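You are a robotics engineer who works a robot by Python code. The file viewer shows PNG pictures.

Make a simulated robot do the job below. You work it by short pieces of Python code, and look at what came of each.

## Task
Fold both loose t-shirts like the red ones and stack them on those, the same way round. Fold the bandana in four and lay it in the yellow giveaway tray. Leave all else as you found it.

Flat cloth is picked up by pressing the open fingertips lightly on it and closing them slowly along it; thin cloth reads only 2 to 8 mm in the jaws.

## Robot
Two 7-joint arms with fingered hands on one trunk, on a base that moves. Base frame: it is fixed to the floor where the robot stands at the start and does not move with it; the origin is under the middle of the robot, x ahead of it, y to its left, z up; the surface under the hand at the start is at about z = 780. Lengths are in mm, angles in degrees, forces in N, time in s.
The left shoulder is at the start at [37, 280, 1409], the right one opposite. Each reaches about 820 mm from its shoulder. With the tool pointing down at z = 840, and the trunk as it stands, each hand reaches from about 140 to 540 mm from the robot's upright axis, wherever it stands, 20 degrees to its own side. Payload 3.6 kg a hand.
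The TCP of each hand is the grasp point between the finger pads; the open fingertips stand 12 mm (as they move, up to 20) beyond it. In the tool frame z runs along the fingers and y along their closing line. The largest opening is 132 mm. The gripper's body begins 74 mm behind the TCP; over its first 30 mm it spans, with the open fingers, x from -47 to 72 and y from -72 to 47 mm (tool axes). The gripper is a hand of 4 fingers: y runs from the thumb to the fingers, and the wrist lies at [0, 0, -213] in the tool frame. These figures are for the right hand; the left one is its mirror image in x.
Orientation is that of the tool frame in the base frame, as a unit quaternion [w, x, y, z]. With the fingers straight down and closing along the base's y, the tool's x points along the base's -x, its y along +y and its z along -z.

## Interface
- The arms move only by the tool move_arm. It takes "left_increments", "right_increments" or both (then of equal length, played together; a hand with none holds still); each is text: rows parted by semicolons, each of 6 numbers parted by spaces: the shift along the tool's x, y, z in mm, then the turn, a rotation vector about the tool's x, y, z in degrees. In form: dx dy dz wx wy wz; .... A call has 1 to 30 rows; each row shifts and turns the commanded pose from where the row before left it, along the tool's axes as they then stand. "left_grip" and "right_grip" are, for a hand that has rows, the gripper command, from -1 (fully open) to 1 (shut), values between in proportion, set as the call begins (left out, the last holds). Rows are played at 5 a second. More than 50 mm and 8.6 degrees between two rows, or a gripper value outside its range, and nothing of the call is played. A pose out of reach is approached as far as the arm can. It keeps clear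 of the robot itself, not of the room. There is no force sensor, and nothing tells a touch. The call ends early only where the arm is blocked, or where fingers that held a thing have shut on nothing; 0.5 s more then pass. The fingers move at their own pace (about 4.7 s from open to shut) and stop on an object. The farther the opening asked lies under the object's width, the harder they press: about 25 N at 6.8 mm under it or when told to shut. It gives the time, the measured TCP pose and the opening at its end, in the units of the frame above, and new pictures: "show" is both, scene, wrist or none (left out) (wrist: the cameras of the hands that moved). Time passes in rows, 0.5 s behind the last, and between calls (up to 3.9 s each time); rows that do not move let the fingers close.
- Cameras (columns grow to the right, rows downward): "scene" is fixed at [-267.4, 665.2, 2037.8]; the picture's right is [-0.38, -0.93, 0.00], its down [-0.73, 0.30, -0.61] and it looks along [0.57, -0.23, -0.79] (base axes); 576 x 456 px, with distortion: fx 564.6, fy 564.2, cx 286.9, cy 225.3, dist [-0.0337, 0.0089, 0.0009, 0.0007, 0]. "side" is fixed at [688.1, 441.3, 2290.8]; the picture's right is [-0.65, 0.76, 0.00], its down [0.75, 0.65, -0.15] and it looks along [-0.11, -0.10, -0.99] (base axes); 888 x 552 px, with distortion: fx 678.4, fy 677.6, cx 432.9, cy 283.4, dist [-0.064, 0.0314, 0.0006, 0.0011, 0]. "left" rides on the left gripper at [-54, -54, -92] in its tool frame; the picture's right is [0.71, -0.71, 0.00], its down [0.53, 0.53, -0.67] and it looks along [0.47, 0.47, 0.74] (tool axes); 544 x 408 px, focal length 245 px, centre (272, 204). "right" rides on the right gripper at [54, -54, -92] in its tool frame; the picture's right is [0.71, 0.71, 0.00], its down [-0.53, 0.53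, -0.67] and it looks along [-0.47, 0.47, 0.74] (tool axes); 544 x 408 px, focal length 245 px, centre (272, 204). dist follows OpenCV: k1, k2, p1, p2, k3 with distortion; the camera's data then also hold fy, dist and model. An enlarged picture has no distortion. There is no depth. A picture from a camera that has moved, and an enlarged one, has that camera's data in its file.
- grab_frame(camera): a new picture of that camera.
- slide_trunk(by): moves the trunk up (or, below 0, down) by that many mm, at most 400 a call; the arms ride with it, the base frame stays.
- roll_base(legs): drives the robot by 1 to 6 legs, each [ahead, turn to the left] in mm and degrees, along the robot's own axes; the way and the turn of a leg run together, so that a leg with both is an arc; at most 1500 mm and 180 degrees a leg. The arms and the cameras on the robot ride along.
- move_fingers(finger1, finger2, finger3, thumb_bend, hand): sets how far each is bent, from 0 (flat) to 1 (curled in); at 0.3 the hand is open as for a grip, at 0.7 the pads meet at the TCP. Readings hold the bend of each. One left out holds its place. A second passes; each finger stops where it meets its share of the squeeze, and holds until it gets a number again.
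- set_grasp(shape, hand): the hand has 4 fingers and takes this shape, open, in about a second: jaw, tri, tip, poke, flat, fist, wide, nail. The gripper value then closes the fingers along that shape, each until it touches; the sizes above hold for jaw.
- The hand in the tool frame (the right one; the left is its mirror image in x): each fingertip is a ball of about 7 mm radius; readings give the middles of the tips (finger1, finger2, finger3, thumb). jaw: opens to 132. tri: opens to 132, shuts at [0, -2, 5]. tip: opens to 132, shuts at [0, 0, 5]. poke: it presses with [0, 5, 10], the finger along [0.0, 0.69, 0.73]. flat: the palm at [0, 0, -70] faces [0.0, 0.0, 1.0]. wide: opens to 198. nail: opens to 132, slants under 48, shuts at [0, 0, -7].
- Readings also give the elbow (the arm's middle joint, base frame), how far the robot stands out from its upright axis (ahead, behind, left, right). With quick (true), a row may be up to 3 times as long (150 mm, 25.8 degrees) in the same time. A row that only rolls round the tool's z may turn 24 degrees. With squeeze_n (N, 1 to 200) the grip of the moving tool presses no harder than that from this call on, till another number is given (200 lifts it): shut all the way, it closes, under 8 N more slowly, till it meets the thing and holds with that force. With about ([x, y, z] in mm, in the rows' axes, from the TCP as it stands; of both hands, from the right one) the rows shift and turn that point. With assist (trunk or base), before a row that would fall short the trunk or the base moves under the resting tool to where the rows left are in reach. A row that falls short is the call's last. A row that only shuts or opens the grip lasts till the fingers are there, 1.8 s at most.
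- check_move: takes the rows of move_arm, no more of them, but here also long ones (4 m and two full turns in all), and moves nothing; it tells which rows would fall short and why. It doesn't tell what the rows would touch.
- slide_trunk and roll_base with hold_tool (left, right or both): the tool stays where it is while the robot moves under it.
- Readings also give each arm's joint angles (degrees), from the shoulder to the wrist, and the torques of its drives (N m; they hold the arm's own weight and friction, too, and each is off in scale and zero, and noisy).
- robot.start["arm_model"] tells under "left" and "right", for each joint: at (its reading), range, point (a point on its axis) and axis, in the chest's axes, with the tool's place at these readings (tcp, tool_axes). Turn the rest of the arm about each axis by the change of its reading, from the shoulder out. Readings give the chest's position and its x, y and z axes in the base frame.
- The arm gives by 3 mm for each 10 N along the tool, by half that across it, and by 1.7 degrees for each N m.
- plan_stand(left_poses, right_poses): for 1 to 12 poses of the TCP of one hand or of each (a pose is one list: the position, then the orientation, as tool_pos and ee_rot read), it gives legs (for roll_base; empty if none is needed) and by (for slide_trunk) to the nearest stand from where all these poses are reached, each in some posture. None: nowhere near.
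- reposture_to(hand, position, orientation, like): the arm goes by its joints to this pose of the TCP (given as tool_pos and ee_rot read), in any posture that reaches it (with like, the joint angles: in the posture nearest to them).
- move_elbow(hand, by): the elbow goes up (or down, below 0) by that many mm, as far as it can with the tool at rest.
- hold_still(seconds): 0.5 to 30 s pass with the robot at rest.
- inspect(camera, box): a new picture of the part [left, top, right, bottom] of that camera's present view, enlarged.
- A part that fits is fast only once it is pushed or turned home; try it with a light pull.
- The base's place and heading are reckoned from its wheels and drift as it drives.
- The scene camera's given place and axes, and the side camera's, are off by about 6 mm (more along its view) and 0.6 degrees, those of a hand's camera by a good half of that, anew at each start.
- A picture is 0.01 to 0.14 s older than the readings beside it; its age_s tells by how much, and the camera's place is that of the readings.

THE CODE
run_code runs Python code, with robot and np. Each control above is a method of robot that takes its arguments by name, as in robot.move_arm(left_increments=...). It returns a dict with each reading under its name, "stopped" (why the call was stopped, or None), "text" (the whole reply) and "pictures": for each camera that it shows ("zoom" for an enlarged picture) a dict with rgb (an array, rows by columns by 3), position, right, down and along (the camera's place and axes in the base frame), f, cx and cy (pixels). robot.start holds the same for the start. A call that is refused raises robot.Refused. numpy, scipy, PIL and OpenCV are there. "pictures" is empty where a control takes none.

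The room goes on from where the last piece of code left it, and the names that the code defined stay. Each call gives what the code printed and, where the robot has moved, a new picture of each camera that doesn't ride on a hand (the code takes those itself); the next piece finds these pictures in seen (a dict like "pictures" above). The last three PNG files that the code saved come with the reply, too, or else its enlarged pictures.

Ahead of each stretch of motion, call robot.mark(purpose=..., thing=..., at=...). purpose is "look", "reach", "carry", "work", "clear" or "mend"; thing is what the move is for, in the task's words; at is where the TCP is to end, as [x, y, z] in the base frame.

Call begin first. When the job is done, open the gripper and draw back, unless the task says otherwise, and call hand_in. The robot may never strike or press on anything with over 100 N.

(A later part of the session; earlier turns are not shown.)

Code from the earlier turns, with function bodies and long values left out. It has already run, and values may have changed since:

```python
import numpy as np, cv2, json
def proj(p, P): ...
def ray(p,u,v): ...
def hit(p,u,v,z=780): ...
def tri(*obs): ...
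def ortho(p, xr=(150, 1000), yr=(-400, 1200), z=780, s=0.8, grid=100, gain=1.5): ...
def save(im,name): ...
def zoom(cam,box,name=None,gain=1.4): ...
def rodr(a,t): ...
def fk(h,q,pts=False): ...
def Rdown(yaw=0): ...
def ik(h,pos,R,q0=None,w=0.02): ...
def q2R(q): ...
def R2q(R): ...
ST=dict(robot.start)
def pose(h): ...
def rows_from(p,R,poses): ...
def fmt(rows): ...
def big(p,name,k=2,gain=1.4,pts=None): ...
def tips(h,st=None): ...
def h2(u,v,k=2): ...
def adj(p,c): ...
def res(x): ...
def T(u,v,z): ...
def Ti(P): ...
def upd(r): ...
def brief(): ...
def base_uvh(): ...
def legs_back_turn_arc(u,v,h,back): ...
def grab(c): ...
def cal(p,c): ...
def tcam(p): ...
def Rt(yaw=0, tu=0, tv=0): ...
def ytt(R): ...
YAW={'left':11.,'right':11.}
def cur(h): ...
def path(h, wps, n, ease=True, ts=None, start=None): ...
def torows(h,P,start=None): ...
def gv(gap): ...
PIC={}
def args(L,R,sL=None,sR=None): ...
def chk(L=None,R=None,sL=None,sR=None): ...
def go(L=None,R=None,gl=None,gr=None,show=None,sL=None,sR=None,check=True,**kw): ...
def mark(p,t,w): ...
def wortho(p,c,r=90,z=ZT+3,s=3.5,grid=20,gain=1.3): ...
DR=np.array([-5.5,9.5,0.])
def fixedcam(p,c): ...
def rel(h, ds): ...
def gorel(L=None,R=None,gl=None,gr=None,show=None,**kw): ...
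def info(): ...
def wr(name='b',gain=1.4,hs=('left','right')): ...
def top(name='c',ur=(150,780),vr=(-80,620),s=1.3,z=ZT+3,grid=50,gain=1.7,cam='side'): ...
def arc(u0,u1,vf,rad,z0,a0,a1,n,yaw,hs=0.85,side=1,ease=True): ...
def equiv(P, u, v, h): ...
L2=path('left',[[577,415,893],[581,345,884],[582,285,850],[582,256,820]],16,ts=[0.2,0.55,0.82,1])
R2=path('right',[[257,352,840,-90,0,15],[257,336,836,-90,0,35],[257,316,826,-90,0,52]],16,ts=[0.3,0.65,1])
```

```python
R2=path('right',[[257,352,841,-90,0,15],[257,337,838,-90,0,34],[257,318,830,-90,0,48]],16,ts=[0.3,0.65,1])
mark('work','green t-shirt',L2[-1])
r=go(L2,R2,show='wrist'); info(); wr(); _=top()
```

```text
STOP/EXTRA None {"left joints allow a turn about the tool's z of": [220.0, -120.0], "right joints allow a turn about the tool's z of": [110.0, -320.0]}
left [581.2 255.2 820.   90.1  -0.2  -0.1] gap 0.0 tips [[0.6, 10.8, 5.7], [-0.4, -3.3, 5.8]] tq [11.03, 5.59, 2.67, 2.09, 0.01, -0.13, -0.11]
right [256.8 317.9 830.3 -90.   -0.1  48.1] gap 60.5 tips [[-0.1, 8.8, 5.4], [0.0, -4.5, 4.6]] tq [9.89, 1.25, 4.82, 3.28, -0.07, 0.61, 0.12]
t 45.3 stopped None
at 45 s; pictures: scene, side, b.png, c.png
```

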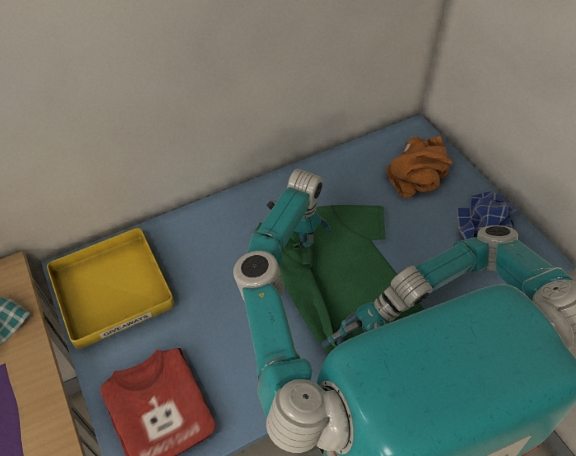

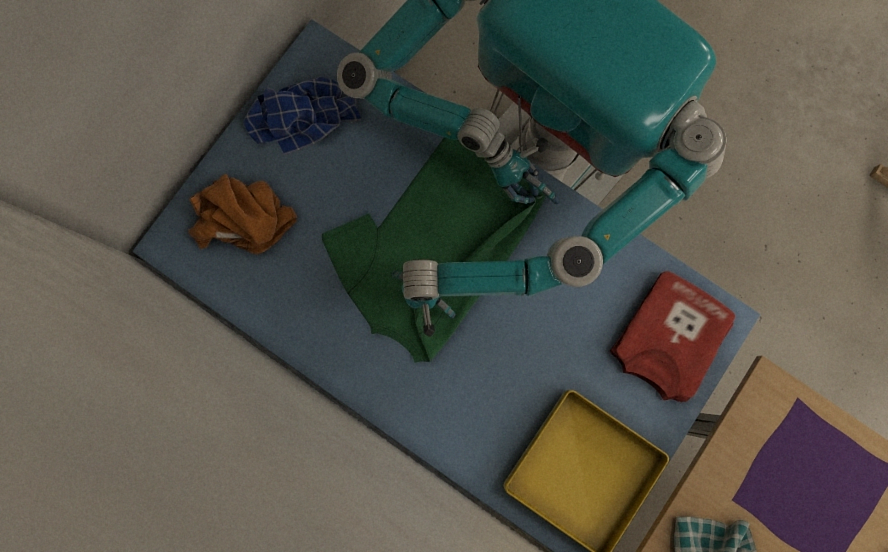

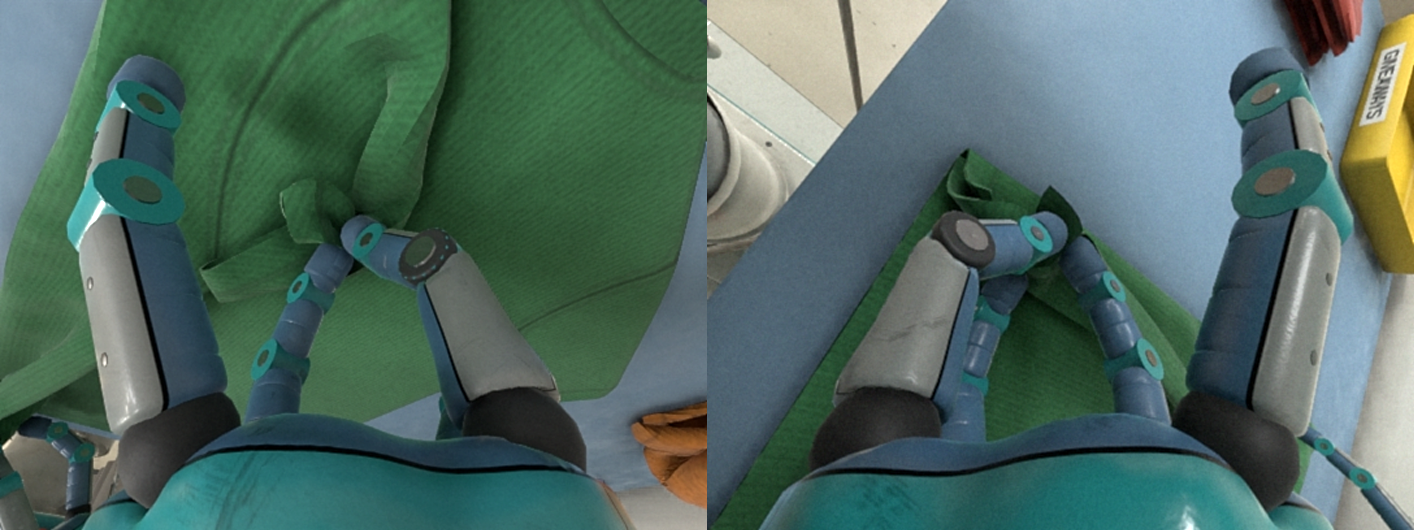

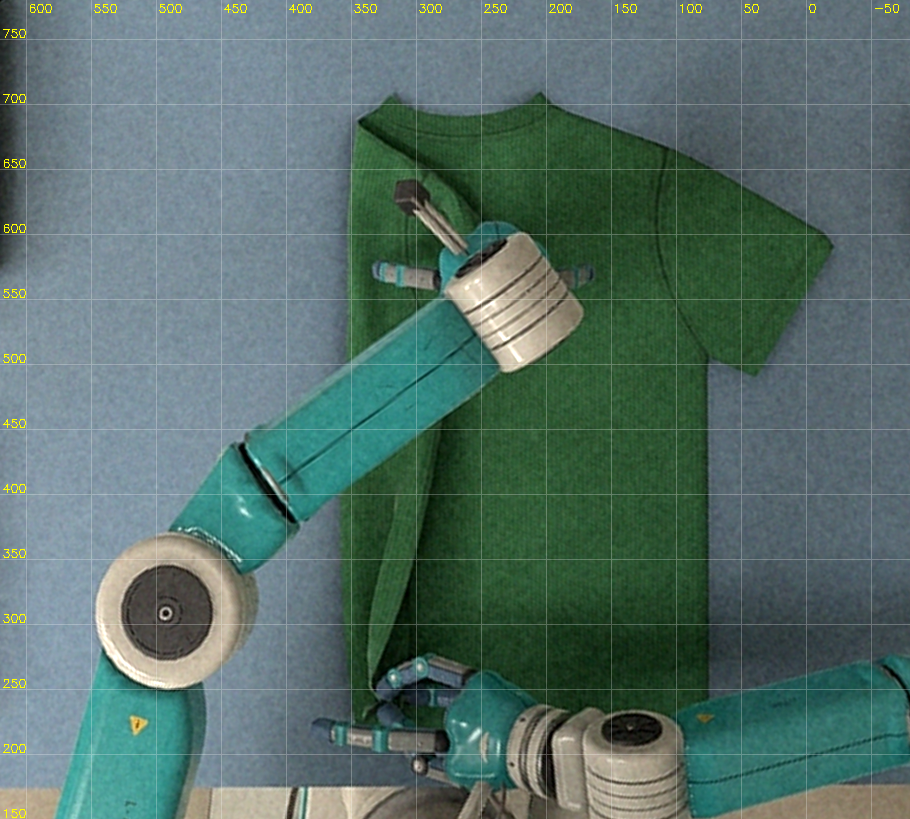

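```python
mark('clear','green t-shirt',[300,240,880])
r=upd(robot.move_fingers(hand='right',finger2=0.54,thumb_bend=0.54)); print(ST['right_fingertips'])
L=np.r_[np.tile(cur('left'),(3,1)),path('left',[[575,250,845],[480,330,900]],10)]
R=path('right',[[257,290,845,-90,0,42],[300,150,895,-90,0,5]],13)
r=go(L,R,gl=gv(34),show='wrist'); info(); wr(); _=top()
```

```text
[[75.4, 0.4, 3.9], [0.4, 32.3, 5.6], [-27.6, 0.9, 5.6], [0.0, -32.7, 4.7]]
STOP/EXTRA None {"left joints allow a turn about the tool's z of": [240.0, -90.0], "right joints allow a turn about the tool's z of": [70.0, -270.0]}
left [480.2 330.1 900.   90.1  -0.1  -0.1] gap 33.4 tips [[0.5, 24.9, 5.1], [-0.1, -23.8, 5.1]] tq [9.86, 4.82, 4.16, 1.55, 0.17, -0.06, -0.19]
right [300.4 149.5 896.1 -90.   -0.1   4.9] gap 67.2 tips [[0.4, 33.1, 4.6], [0.0, -32.7, 4.7]] tq [12.26, 2.73, 5.54, -0.05, 0.24, 0.09, -0.06]
t 49.6 stopped None
at 50 s; pictures: scene, side, b.png, c.png
```

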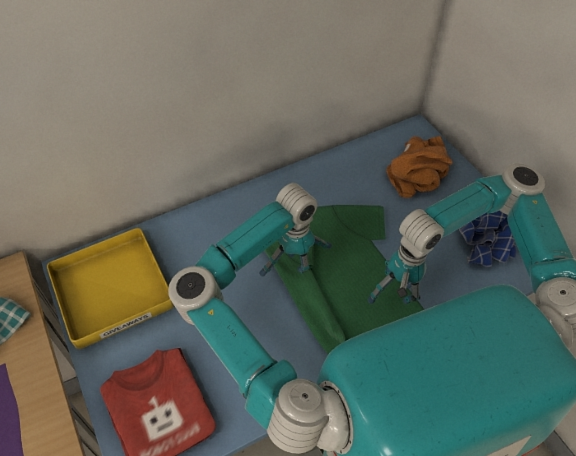

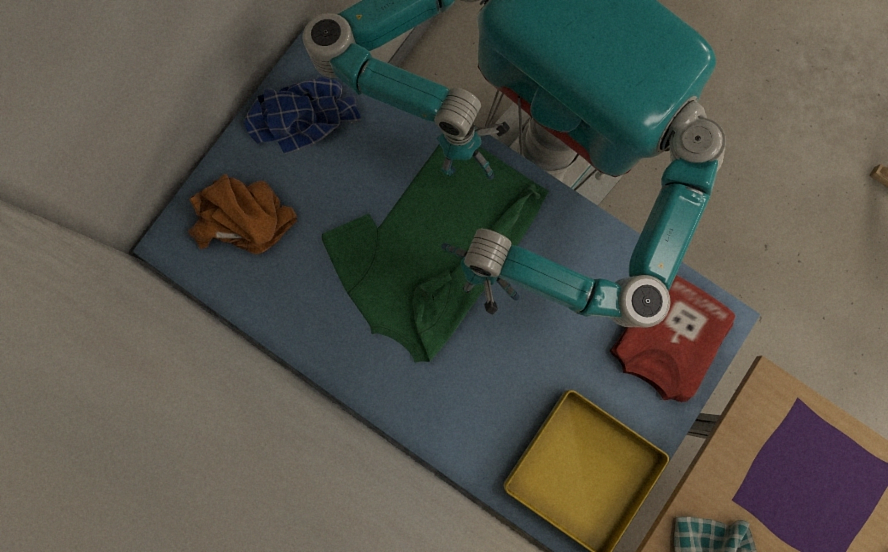

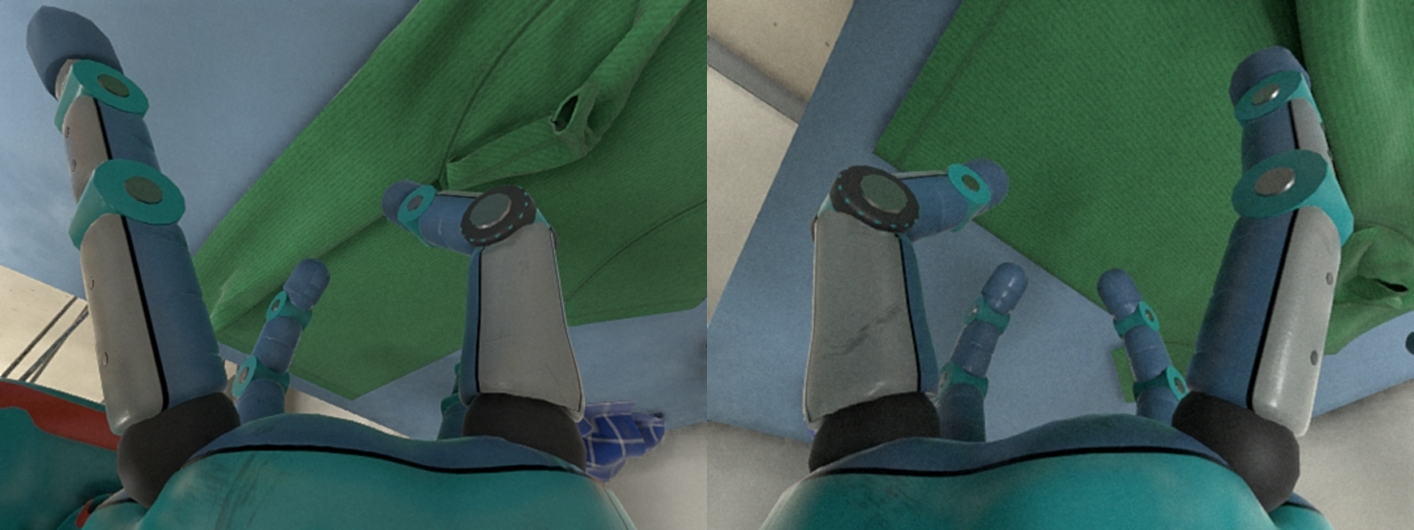

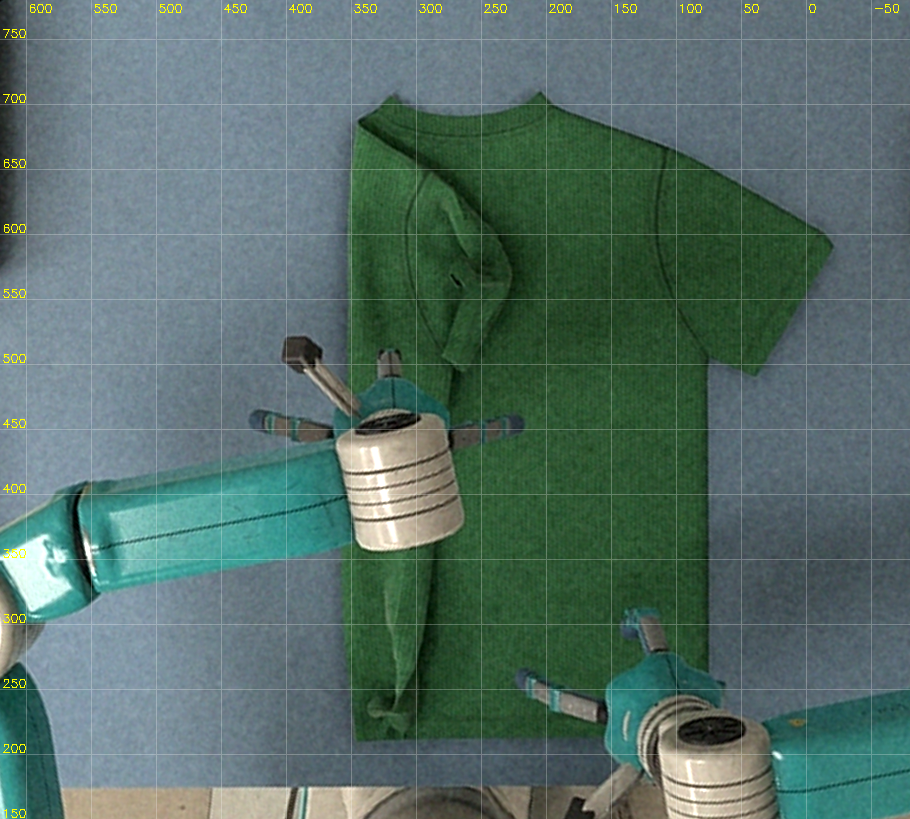

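```python
a=top(None,ur=(470,720),vr=(180,380),s=2.8,grid=20,gain=2.0); b=top(None,ur=(180,430),vr=(220,400),s=2.8,grid=20,gain=2.0)
save(np.hstack([a,b]),'a')
zl=zoom('left',[300,0,544,183],'b',1.6)
zc=zoom('scene',[250,195,400,360],'c',1.8)
```

```text
at 50 s; pictures: a.png, b.png, c.png
```

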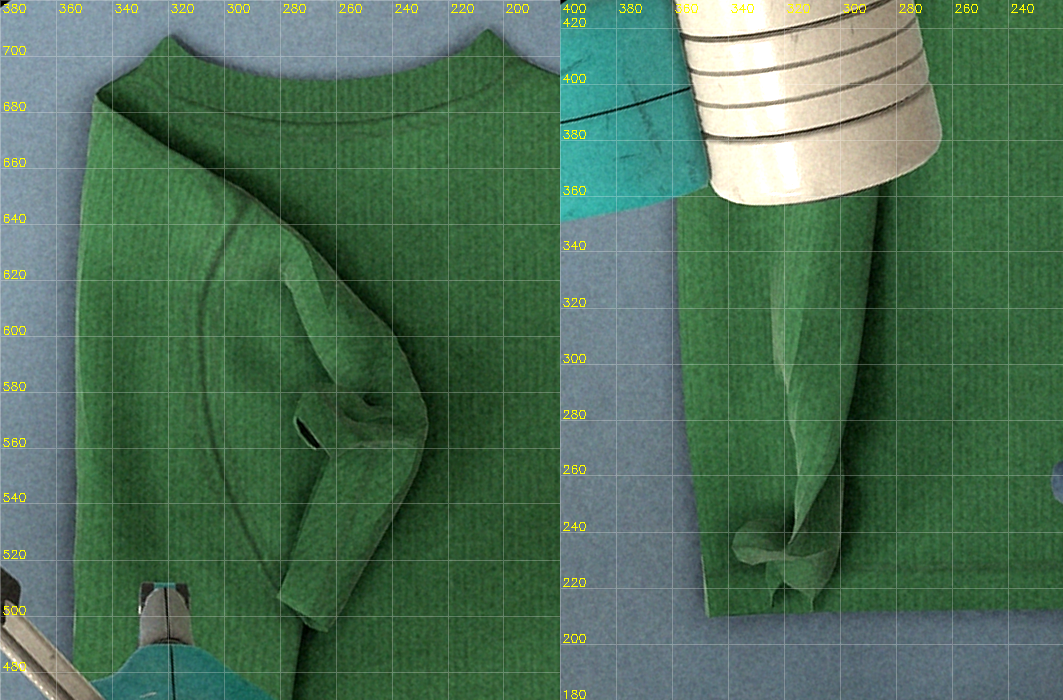

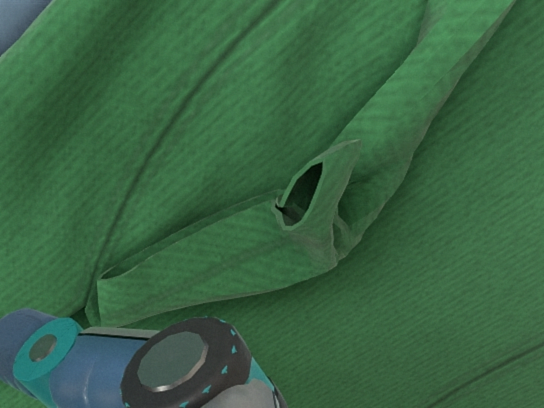

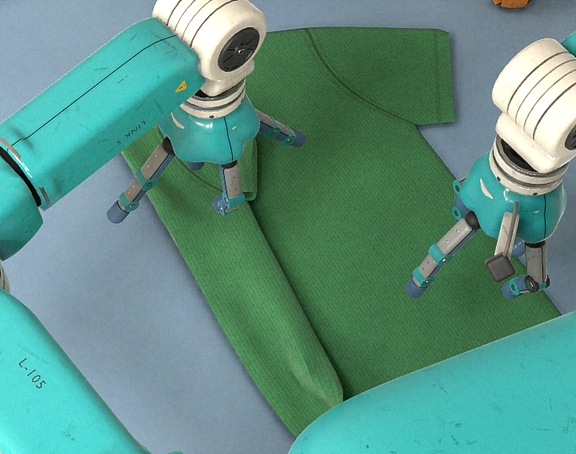

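```python
def fing(h,**k):
    r=upd(robot.move_fingers(hand=h,**k)); print(h,ST[h+'_bend'],ST[h+'_fingertips']); return r
mark('reach','green t-shirt',[567,345,812])
fing('left',finger1=0,finger3=0,finger2=0.69,thumb_bend=0.49); fing('right',finger1=0,finger3=0,finger2=0.69,thumb_bend=0.49)
L=path('left',[[550,365,860,25,0,0],[567,345,812,0,0,0]],16); R=path('right',[[280,310,870,-90,0,0],[278,357,835,-90,0,0],[278,352,808,-90,0,0]],16)
r=go(L,R,show='wrist'); info(); wr(); print(ST['left_fingertips'],ST['right_fingertips'])
```

```text
left [0.0, 0.69, 0.07, 0.49] [[-98.5, 0.0, -11.8], [0.7, 7.9, 4.4], [94.2, -0.2, -6.9], [0.6, -41.4, 5.7]]
right [0.04, 0.69, 0.23, 0.49] [[96.8, -0.5, -10.8], [-0.3, 9.1, 4.4], [-80.5, 0.5, -1.7], [-0.2, -41.1, 4.7]]
STOP/EXTRA None {"left joints allow a turn about the tool's z of": [140.0, -210.0], "right joints allow a turn about the tool's z of": [70.0, -280.0]}
left [566.8 345.3 811.5   0.   -0.1   0.1] gap 93.8 tips [[0.7, 7.9, 4.4], [0.6, -41.4, 5.7]] tq [10.48, 6.35, 3.73, 2.39, 0.06, -0.16, -0.06]
right [278.1 351.9 806.8 -89.9   0.2  -0.1] gap 91.8 tips [[0.6, 7.7, 4.8], [-0.2, -41.1, 4.7]] tq [10.86, 2.27, 5.99, 0.87, 0.01, 0.12, -0.01]
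t 55.8 stopped None
[[-98.5, 0.0, -11.8], [0.7, 7.9, 4.4], [97.8, -0.2, -11.8], [0.6, -41.4, 5.7]] [[96.8, -0.5, -10.8], [0.6, 7.7, 4.8], [-98.3, -0.5, -10.5], [-0.2, -41.1, 4.7]]
at 56 s; pictures: scene, side, b.png
```

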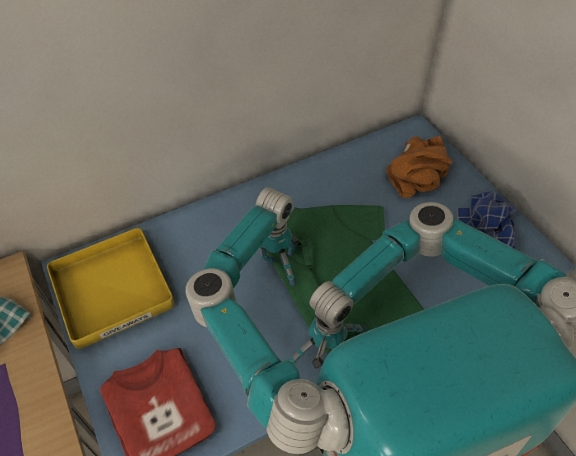

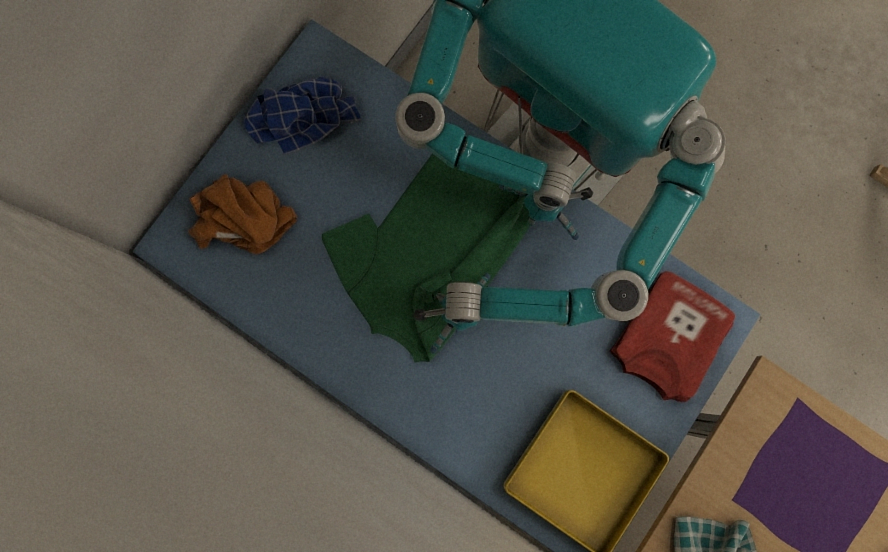

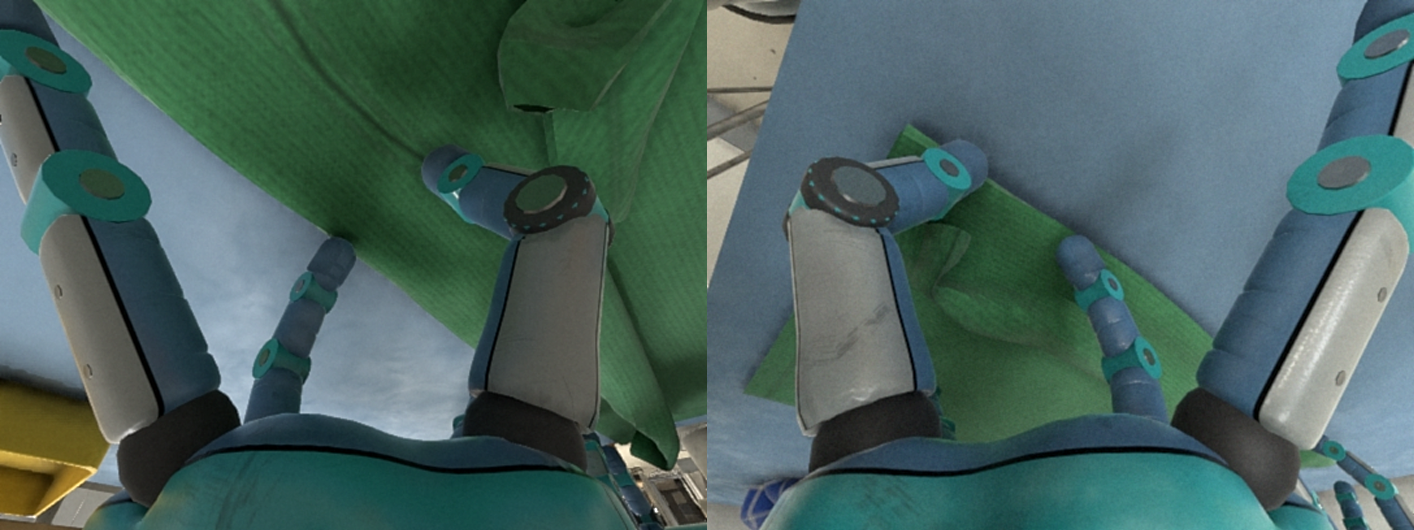

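```python
L=path('left',[[567,320,808],[567,250,807],[566,222,812]],12); R=path('right',[[278,335,802],[278,280,801],[278,255,806]],12)
mark('work','green t-shirt',L[-1])
r=go(L,R,show='wrist'); info(); wr(); _=top()
```

```text
STOP/EXTRA None {"left joints allow a turn about the tool's z of": [130.0, -210.0], "right joints allow a turn about the tool's z of": [60.0, -280.0]}
left [566.5 221.8 813.7   0.1  -0.2   0. ] gap 93.8 tips [[0.7, 7.9, 4.4], [0.6, -41.4, 5.7]] tq [10.67, 5.9, 2.48, 2.24, 0.05, -0.21, -0.1]
right [277.7 254.6 806.5 -89.9   0.1  -0.1] gap 91.8 tips [[0.6, 7.7, 4.8], [-0.2, -41.1, 4.7]] tq [11.45, 1.39, 5.77, 1.04, 0.03, 0.05, 0.13]
t 58.6 stopped None
at 59 s; pictures: scene, side, b.png, c.png
```

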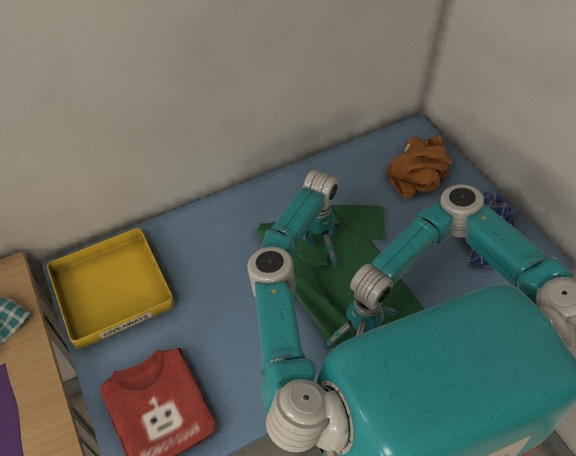

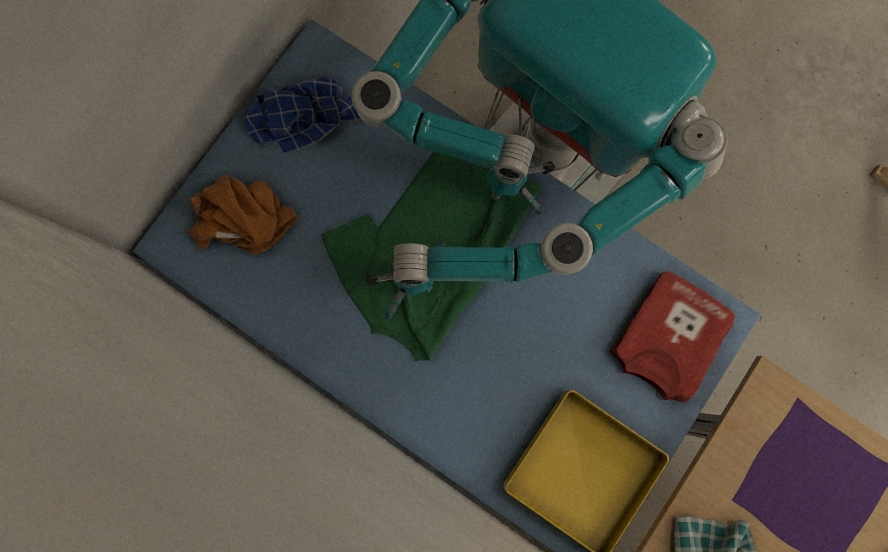

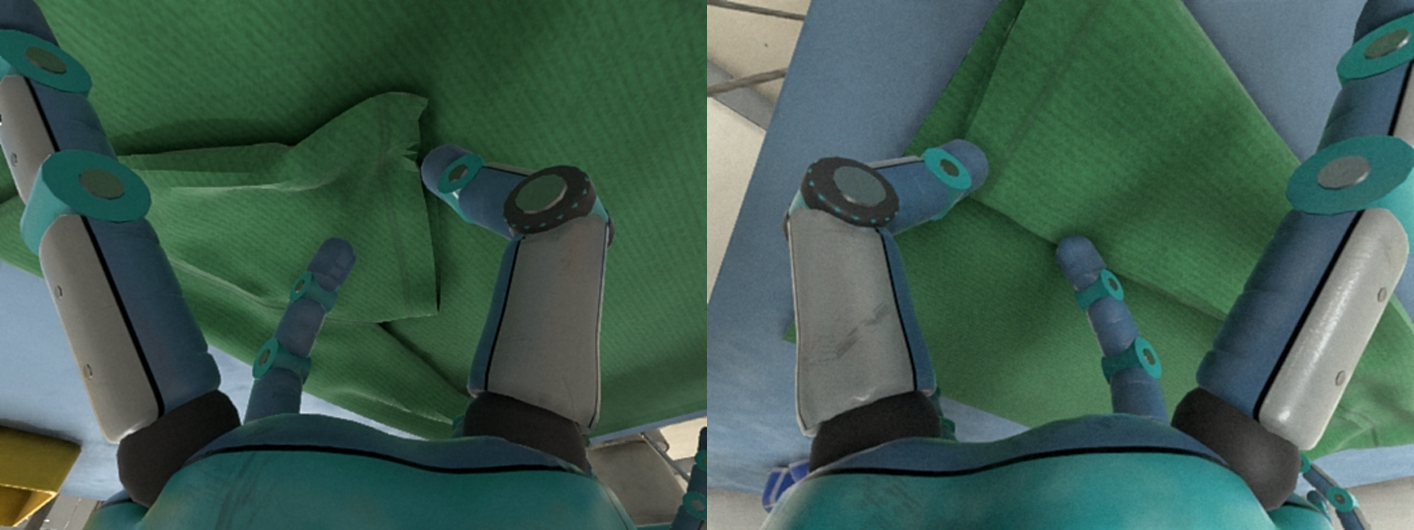

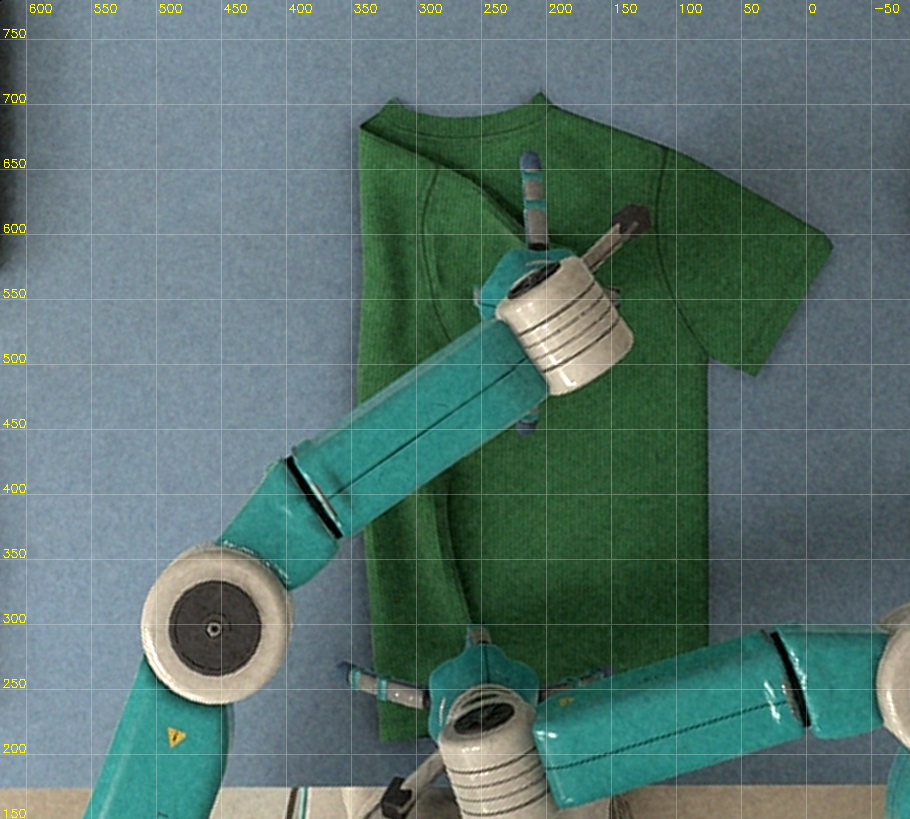

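```python
_go=go
def go(L=None,R=None,gl=None,gr=None,show=None,sL=None,sR=None,check=True,**kw):
    if check and not chk(L,R,sL,sR): raise RuntimeError('out of reach')
    a=args(L,R,sL,sR)
    if gl is not None: a['left_grip']=gl
    if gr is not None: a['right_grip']=gr
    if show: a['show']=show
    r=upd(robot.move_arm(**a,**kw)); PIC.update(r['pictures'])
    for h,P in(('left',L),('right',R)):
        if P is not None: YAW[h]=P[-1][3]
    extra=[k for k in r if k not in robot.start and 'allow a turn' not in k]
    if r['stopped'] or extra: print('STOP/EXTRA',r['stopped'],{k:r[k] for k in extra})
    return r
L=path('left',[[558,228,850,0,0,0],[430,290,885,0,0,0],[280,200,865,0,0,0],[243,112,822,0,0,0]],22)
R=path('right',[[282,235,845,-85,0,0],[400,50,885,-45,0,0],[560,20,855,-5,0,0],[590,24,822,0,0,0]],22)
print(chk(np.r_[L,[[243,108,795,0,0,0]]],np.r_[R,[[590,24,795,0,0,0]]]))
mark('reach','green t-shirt',R[-1])
r=go(L,R,show='wrist'); info()
save(np.hstack([wortho(PIC['left'],(243,108)),wortho(PIC['right'],(590,24))]),'a'); _=top()
```

```text
True
left [242.8 112.9 820.5  -0.1   0.2  -0. ] gap 93.8 tips [[0.7, 7.9, 4.4], [0.6, -41.4, 5.7]] tq [6.54, 2.94, 3.98, 2.09, -0.02, -0.19, -0.13]
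right [588.9  23.9 821.9   0.   -0.   -0.2] gap 91.8 tips [[0.6, 7.7, 4.8], [-0.2, -41.1, 4.7]] tq [16.12, 3.25, 4.49, 0.46, -0.06, 0.06, 0.13]
t 63.5 stopped None
at 63 s; pictures: scene, side, a.png, c.png
```

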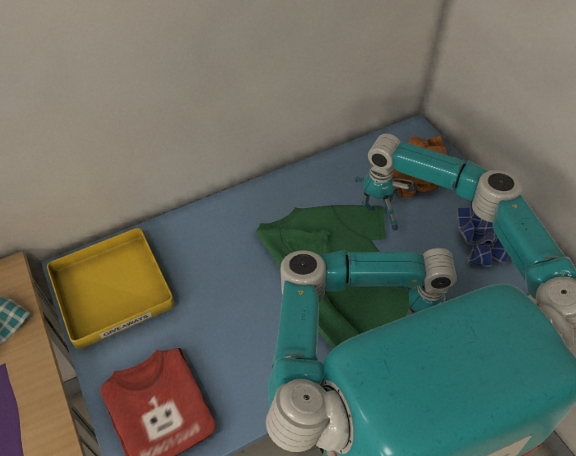

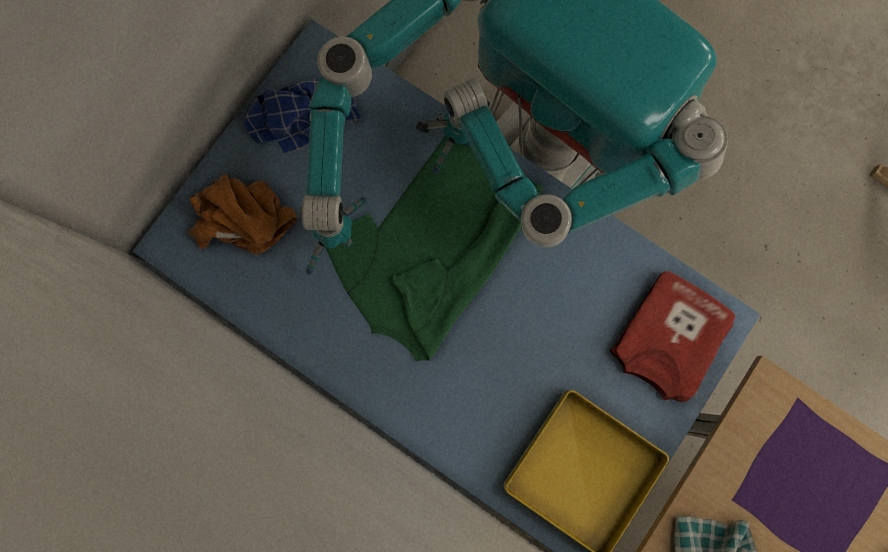

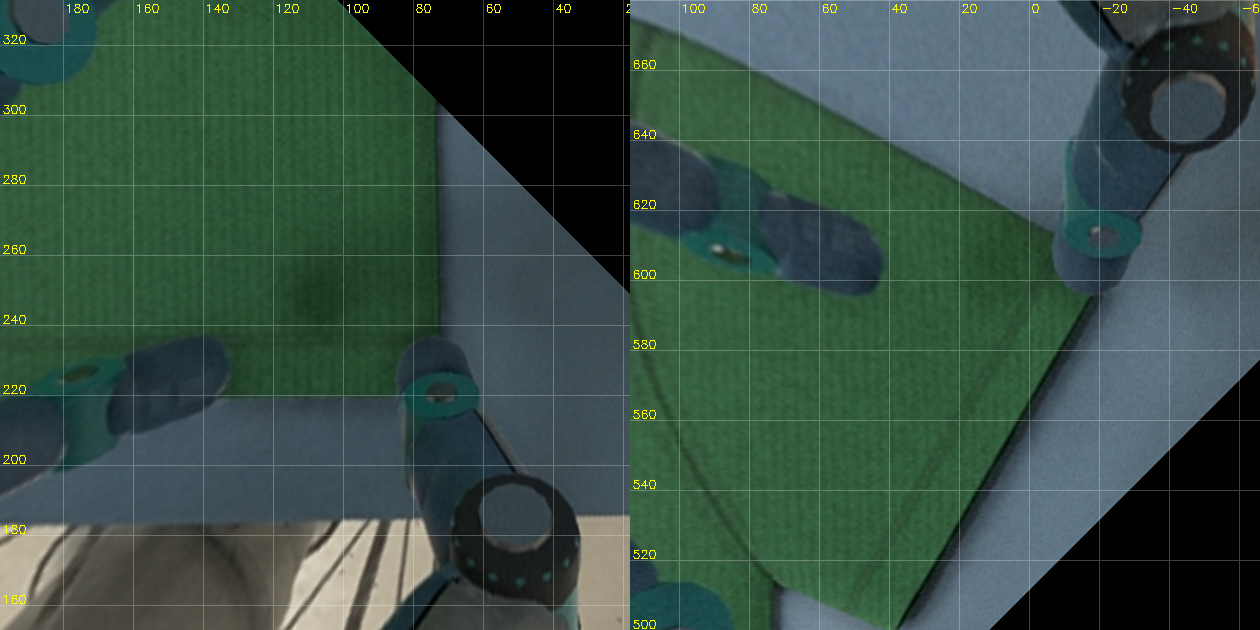

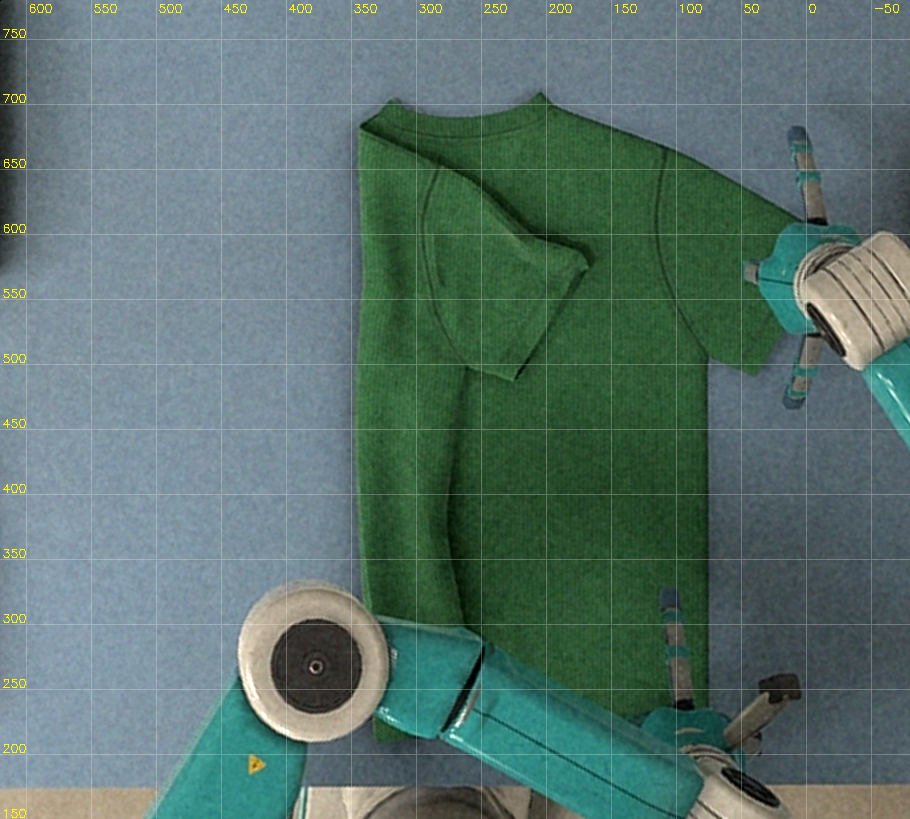

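```python
DR[:2]=[2,8]
mark('reach','green t-shirt',[600,23,792])
fing('left',thumb_bend=0.565); fing('right',thumb_bend=0.535)
L=path('left',[[237,107,805],[237,107,791.5]],7); R=path('right',[[599,23,805],[599,23,791.5]],7)
r=go(L,R,show='wrist'); info(); wr()
```

```text
left [0.0, 0.69, 0.0, 0.57] [[-98.5, 0.0, -11.8], [0.7, 7.9, 4.4], [97.8, -0.2, -11.8], [0.2, -29.4, 5.8]]
right [0.04, 0.69, 0.01, 0.53] [[96.8, -0.5, -10.8], [0.6, 7.7, 4.8], [-98.3, -0.5, -10.5], [0.1, -34.9, 5.2]]
left hand would fall short: row 4 (row 4: the arm would meet the robot's body; short by 5.0 mm and 0.0 degrees; no clear posture reaches the last pose from here; it does with the base -100.0 mm ahead and 0.0 to the left; it does with the tool turned by [-15.0, -1.0, 0.0] degrees about the base axes; with assist the robot looks for a place from which the rows are in reach)
Traceback (most recent call last):
  File "code31", line 6, in <module>
    r=go(L,R,show='wrist'); info(); wr()
  File "code30", line 4, in go
    if check and not chk(L,R,sL,sR): raise RuntimeError('out of reach')
                                     ^^^^^^^^^^^^^^^^^^^^^^^^^^^^^^^^^^
RuntimeError: out of reach
at 65 s; pictures: scene, side
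```

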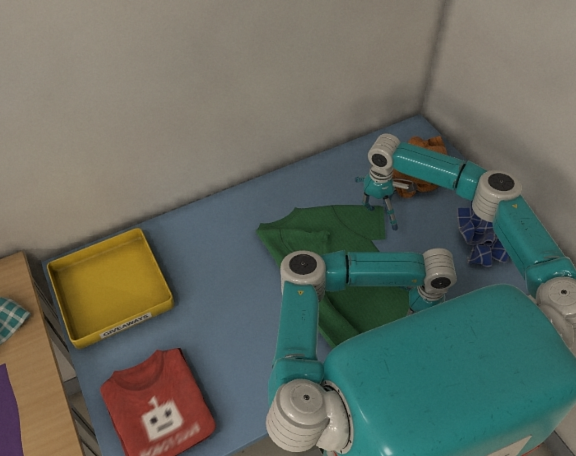

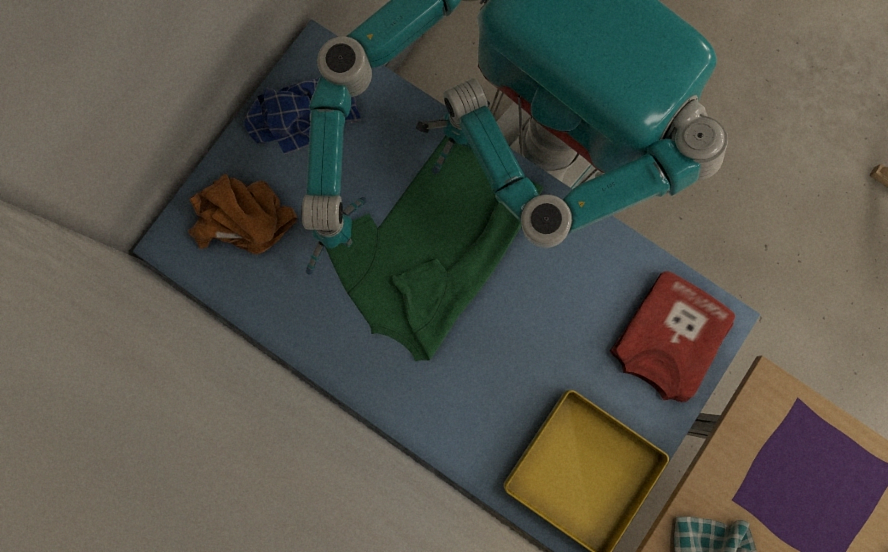

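```python
L=path('left',[[238,108,805,0,0,-2.3],[238,108,791.5,0,0,-2.3]],7); R=path('right',[[599,23,805],[599,23,791.5]],7)
r=go(L,R,show='wrist'); info(); wr()
```

```text
left [237.7 107.7 795.2  -0.1  -0.   -2.4] gap 89.8 tips [[-0.3, 5.6, 4.2], [0.4, -29.1, 5.1]] tq [4.82, 1.7, 2.16, 1.97, 0.12, -0.33, -0.05]
right [599.   23.5 792.9  -0.1   0.2  -0.2] gap 89.8 tips [[0.6, 7.7, 4.8], [0.1, -34.9, 5.2]] tq [15.52, 2.91, 3.95, 0.48, 0.04, -0.12, 0.08]
t 67.0 stopped None
at 67 s; pictures: scene, side, b.png
```

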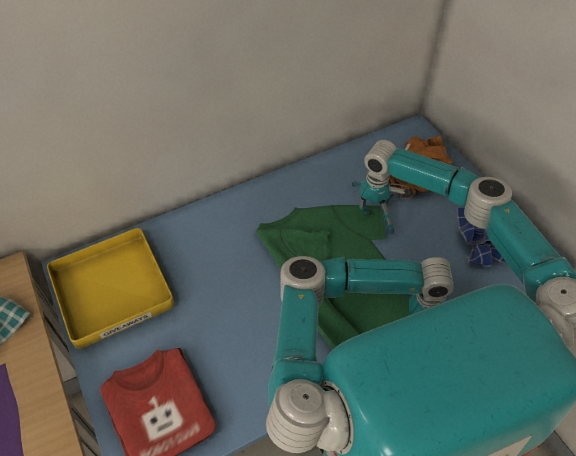

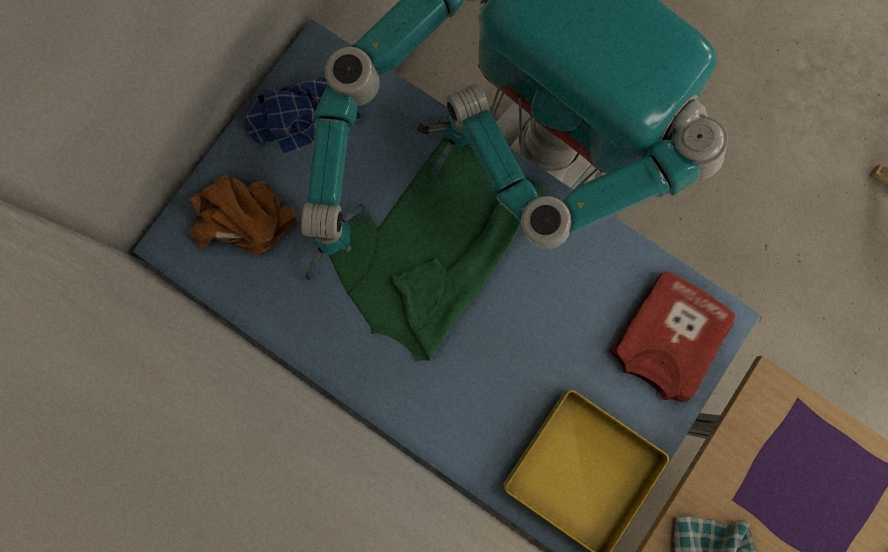

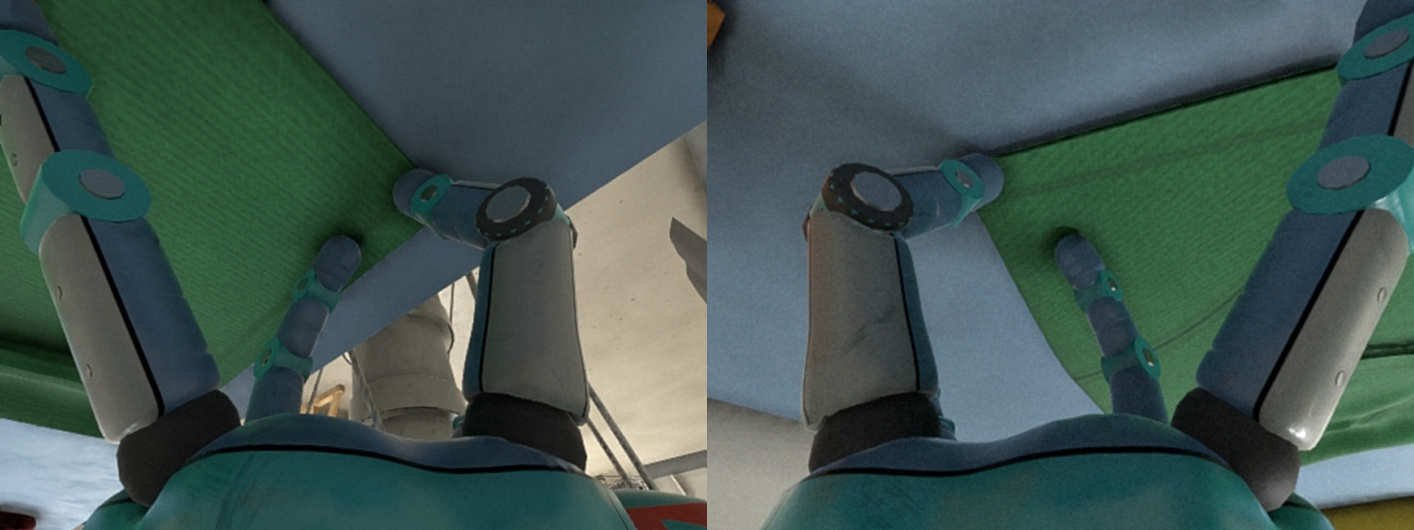

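```python
mark('work','green t-shirt',[599,23,792])
gorel(None,[[0,0,-1.3]])
fing('left',thumb_bend=0.78,finger2=0.72); fing('right',thumb_bend=0.78,finger2=0.72)
def wz(name='a'):
    a=zoom('left',[190,120,350,250]); b=zoom('right',[195,120,355,250])
    save(np.clip(np.hstack([a['rgb'],b['rgb']])*1.8,0,255).astype(np.uint8),name)
info(); wz()
```

```text
left [0.0, 0.71, 0.0, 0.69] [[-98.5, 0.0, -11.8], [-0.2, 6.3, 4.0], [97.8, -0.2, -11.8], [0.0, -7.2, 5.8]]
right [0.04, 0.7, 0.01, 0.68] [[96.8, -0.5, -10.8], [-0.6, 7.0, 3.3], [-98.3, -0.5, -10.5], [0.8, -6.3, 4.6]]
left [236.9 106.5 795.5  -0.2  -0.   -2.5] gap 85.6 tips [[-0.3, 6.4, 4.0], [0.0, -7.2, 5.8]] tq [5.12, 2.99, 1.59, 1.99, 0.24, 0.16, -0.09]
right [598.9  22.3 791.4  -0.1   0.1  -0.3] gap 83.5 tips [[-0.6, 7.0, 3.3], [0.8, -6.3, 4.6]] tq [14.85, 3.05, 4.15, 1.11, 0.37, 0.1, 0.04]
t 69.3 stopped None
at 70 s; pictures: scene, side, a.png
```

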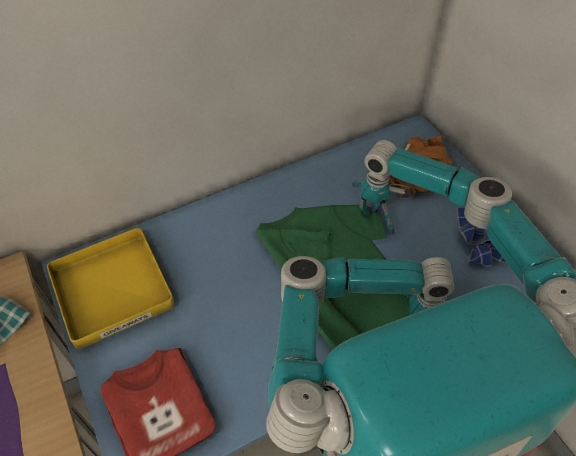

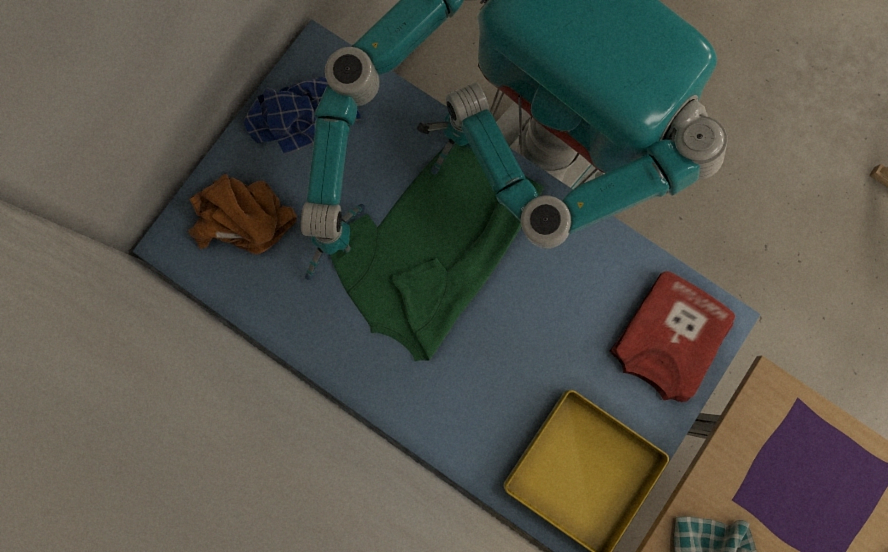

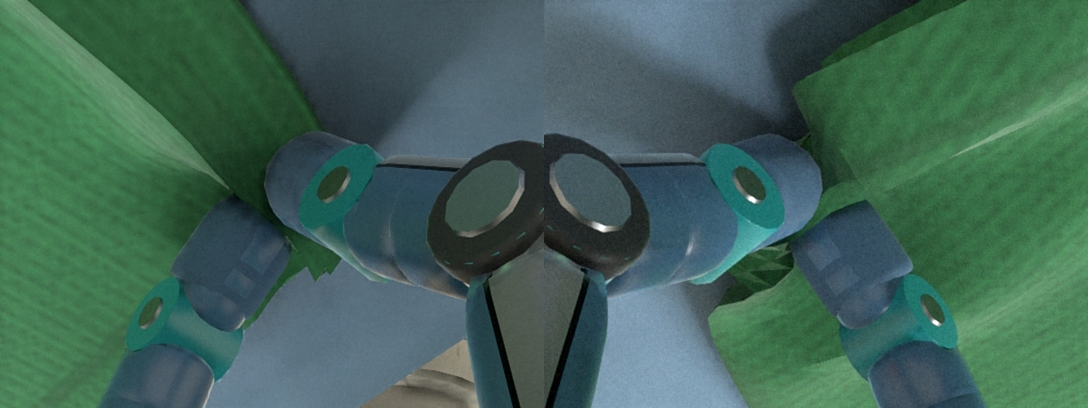

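```python
L=path('left',[[237,113,808,0,0,-4],[237,140,830,0,0,-14]],9); R=path('right',[[599,35,825,0,3,0],[598,75,870,0,6,0],[597,130,893,0,10,0]],9)
mark('work','green t-shirt',R[-1])
r=go(L,R,show='wrist'); info(); wr(); _=top()
```

```text
left [238.3 141.4 825.9   0.3   0.3 -13.9] gap 84.6 tips [[0.4, 10.5, 6.6], [-0.9, 0.1, 0.3]] tq [7.17, 3.16, 4.32, 2.51, 0.07, -0.23, -0.19]
right [597.5 130.6 891.9  -0.1   9.8   0.2] gap 83.4 tips [[-0.5, 9.8, 6.2], [-0.6, -3.0, 2.3]] tq [16.15, 4.05, 5.31, 0.41, -0.2, 0.18, 0.12]
t 71.8 stopped None
at 72 s; pictures: scene, side, b.png, c.png
```

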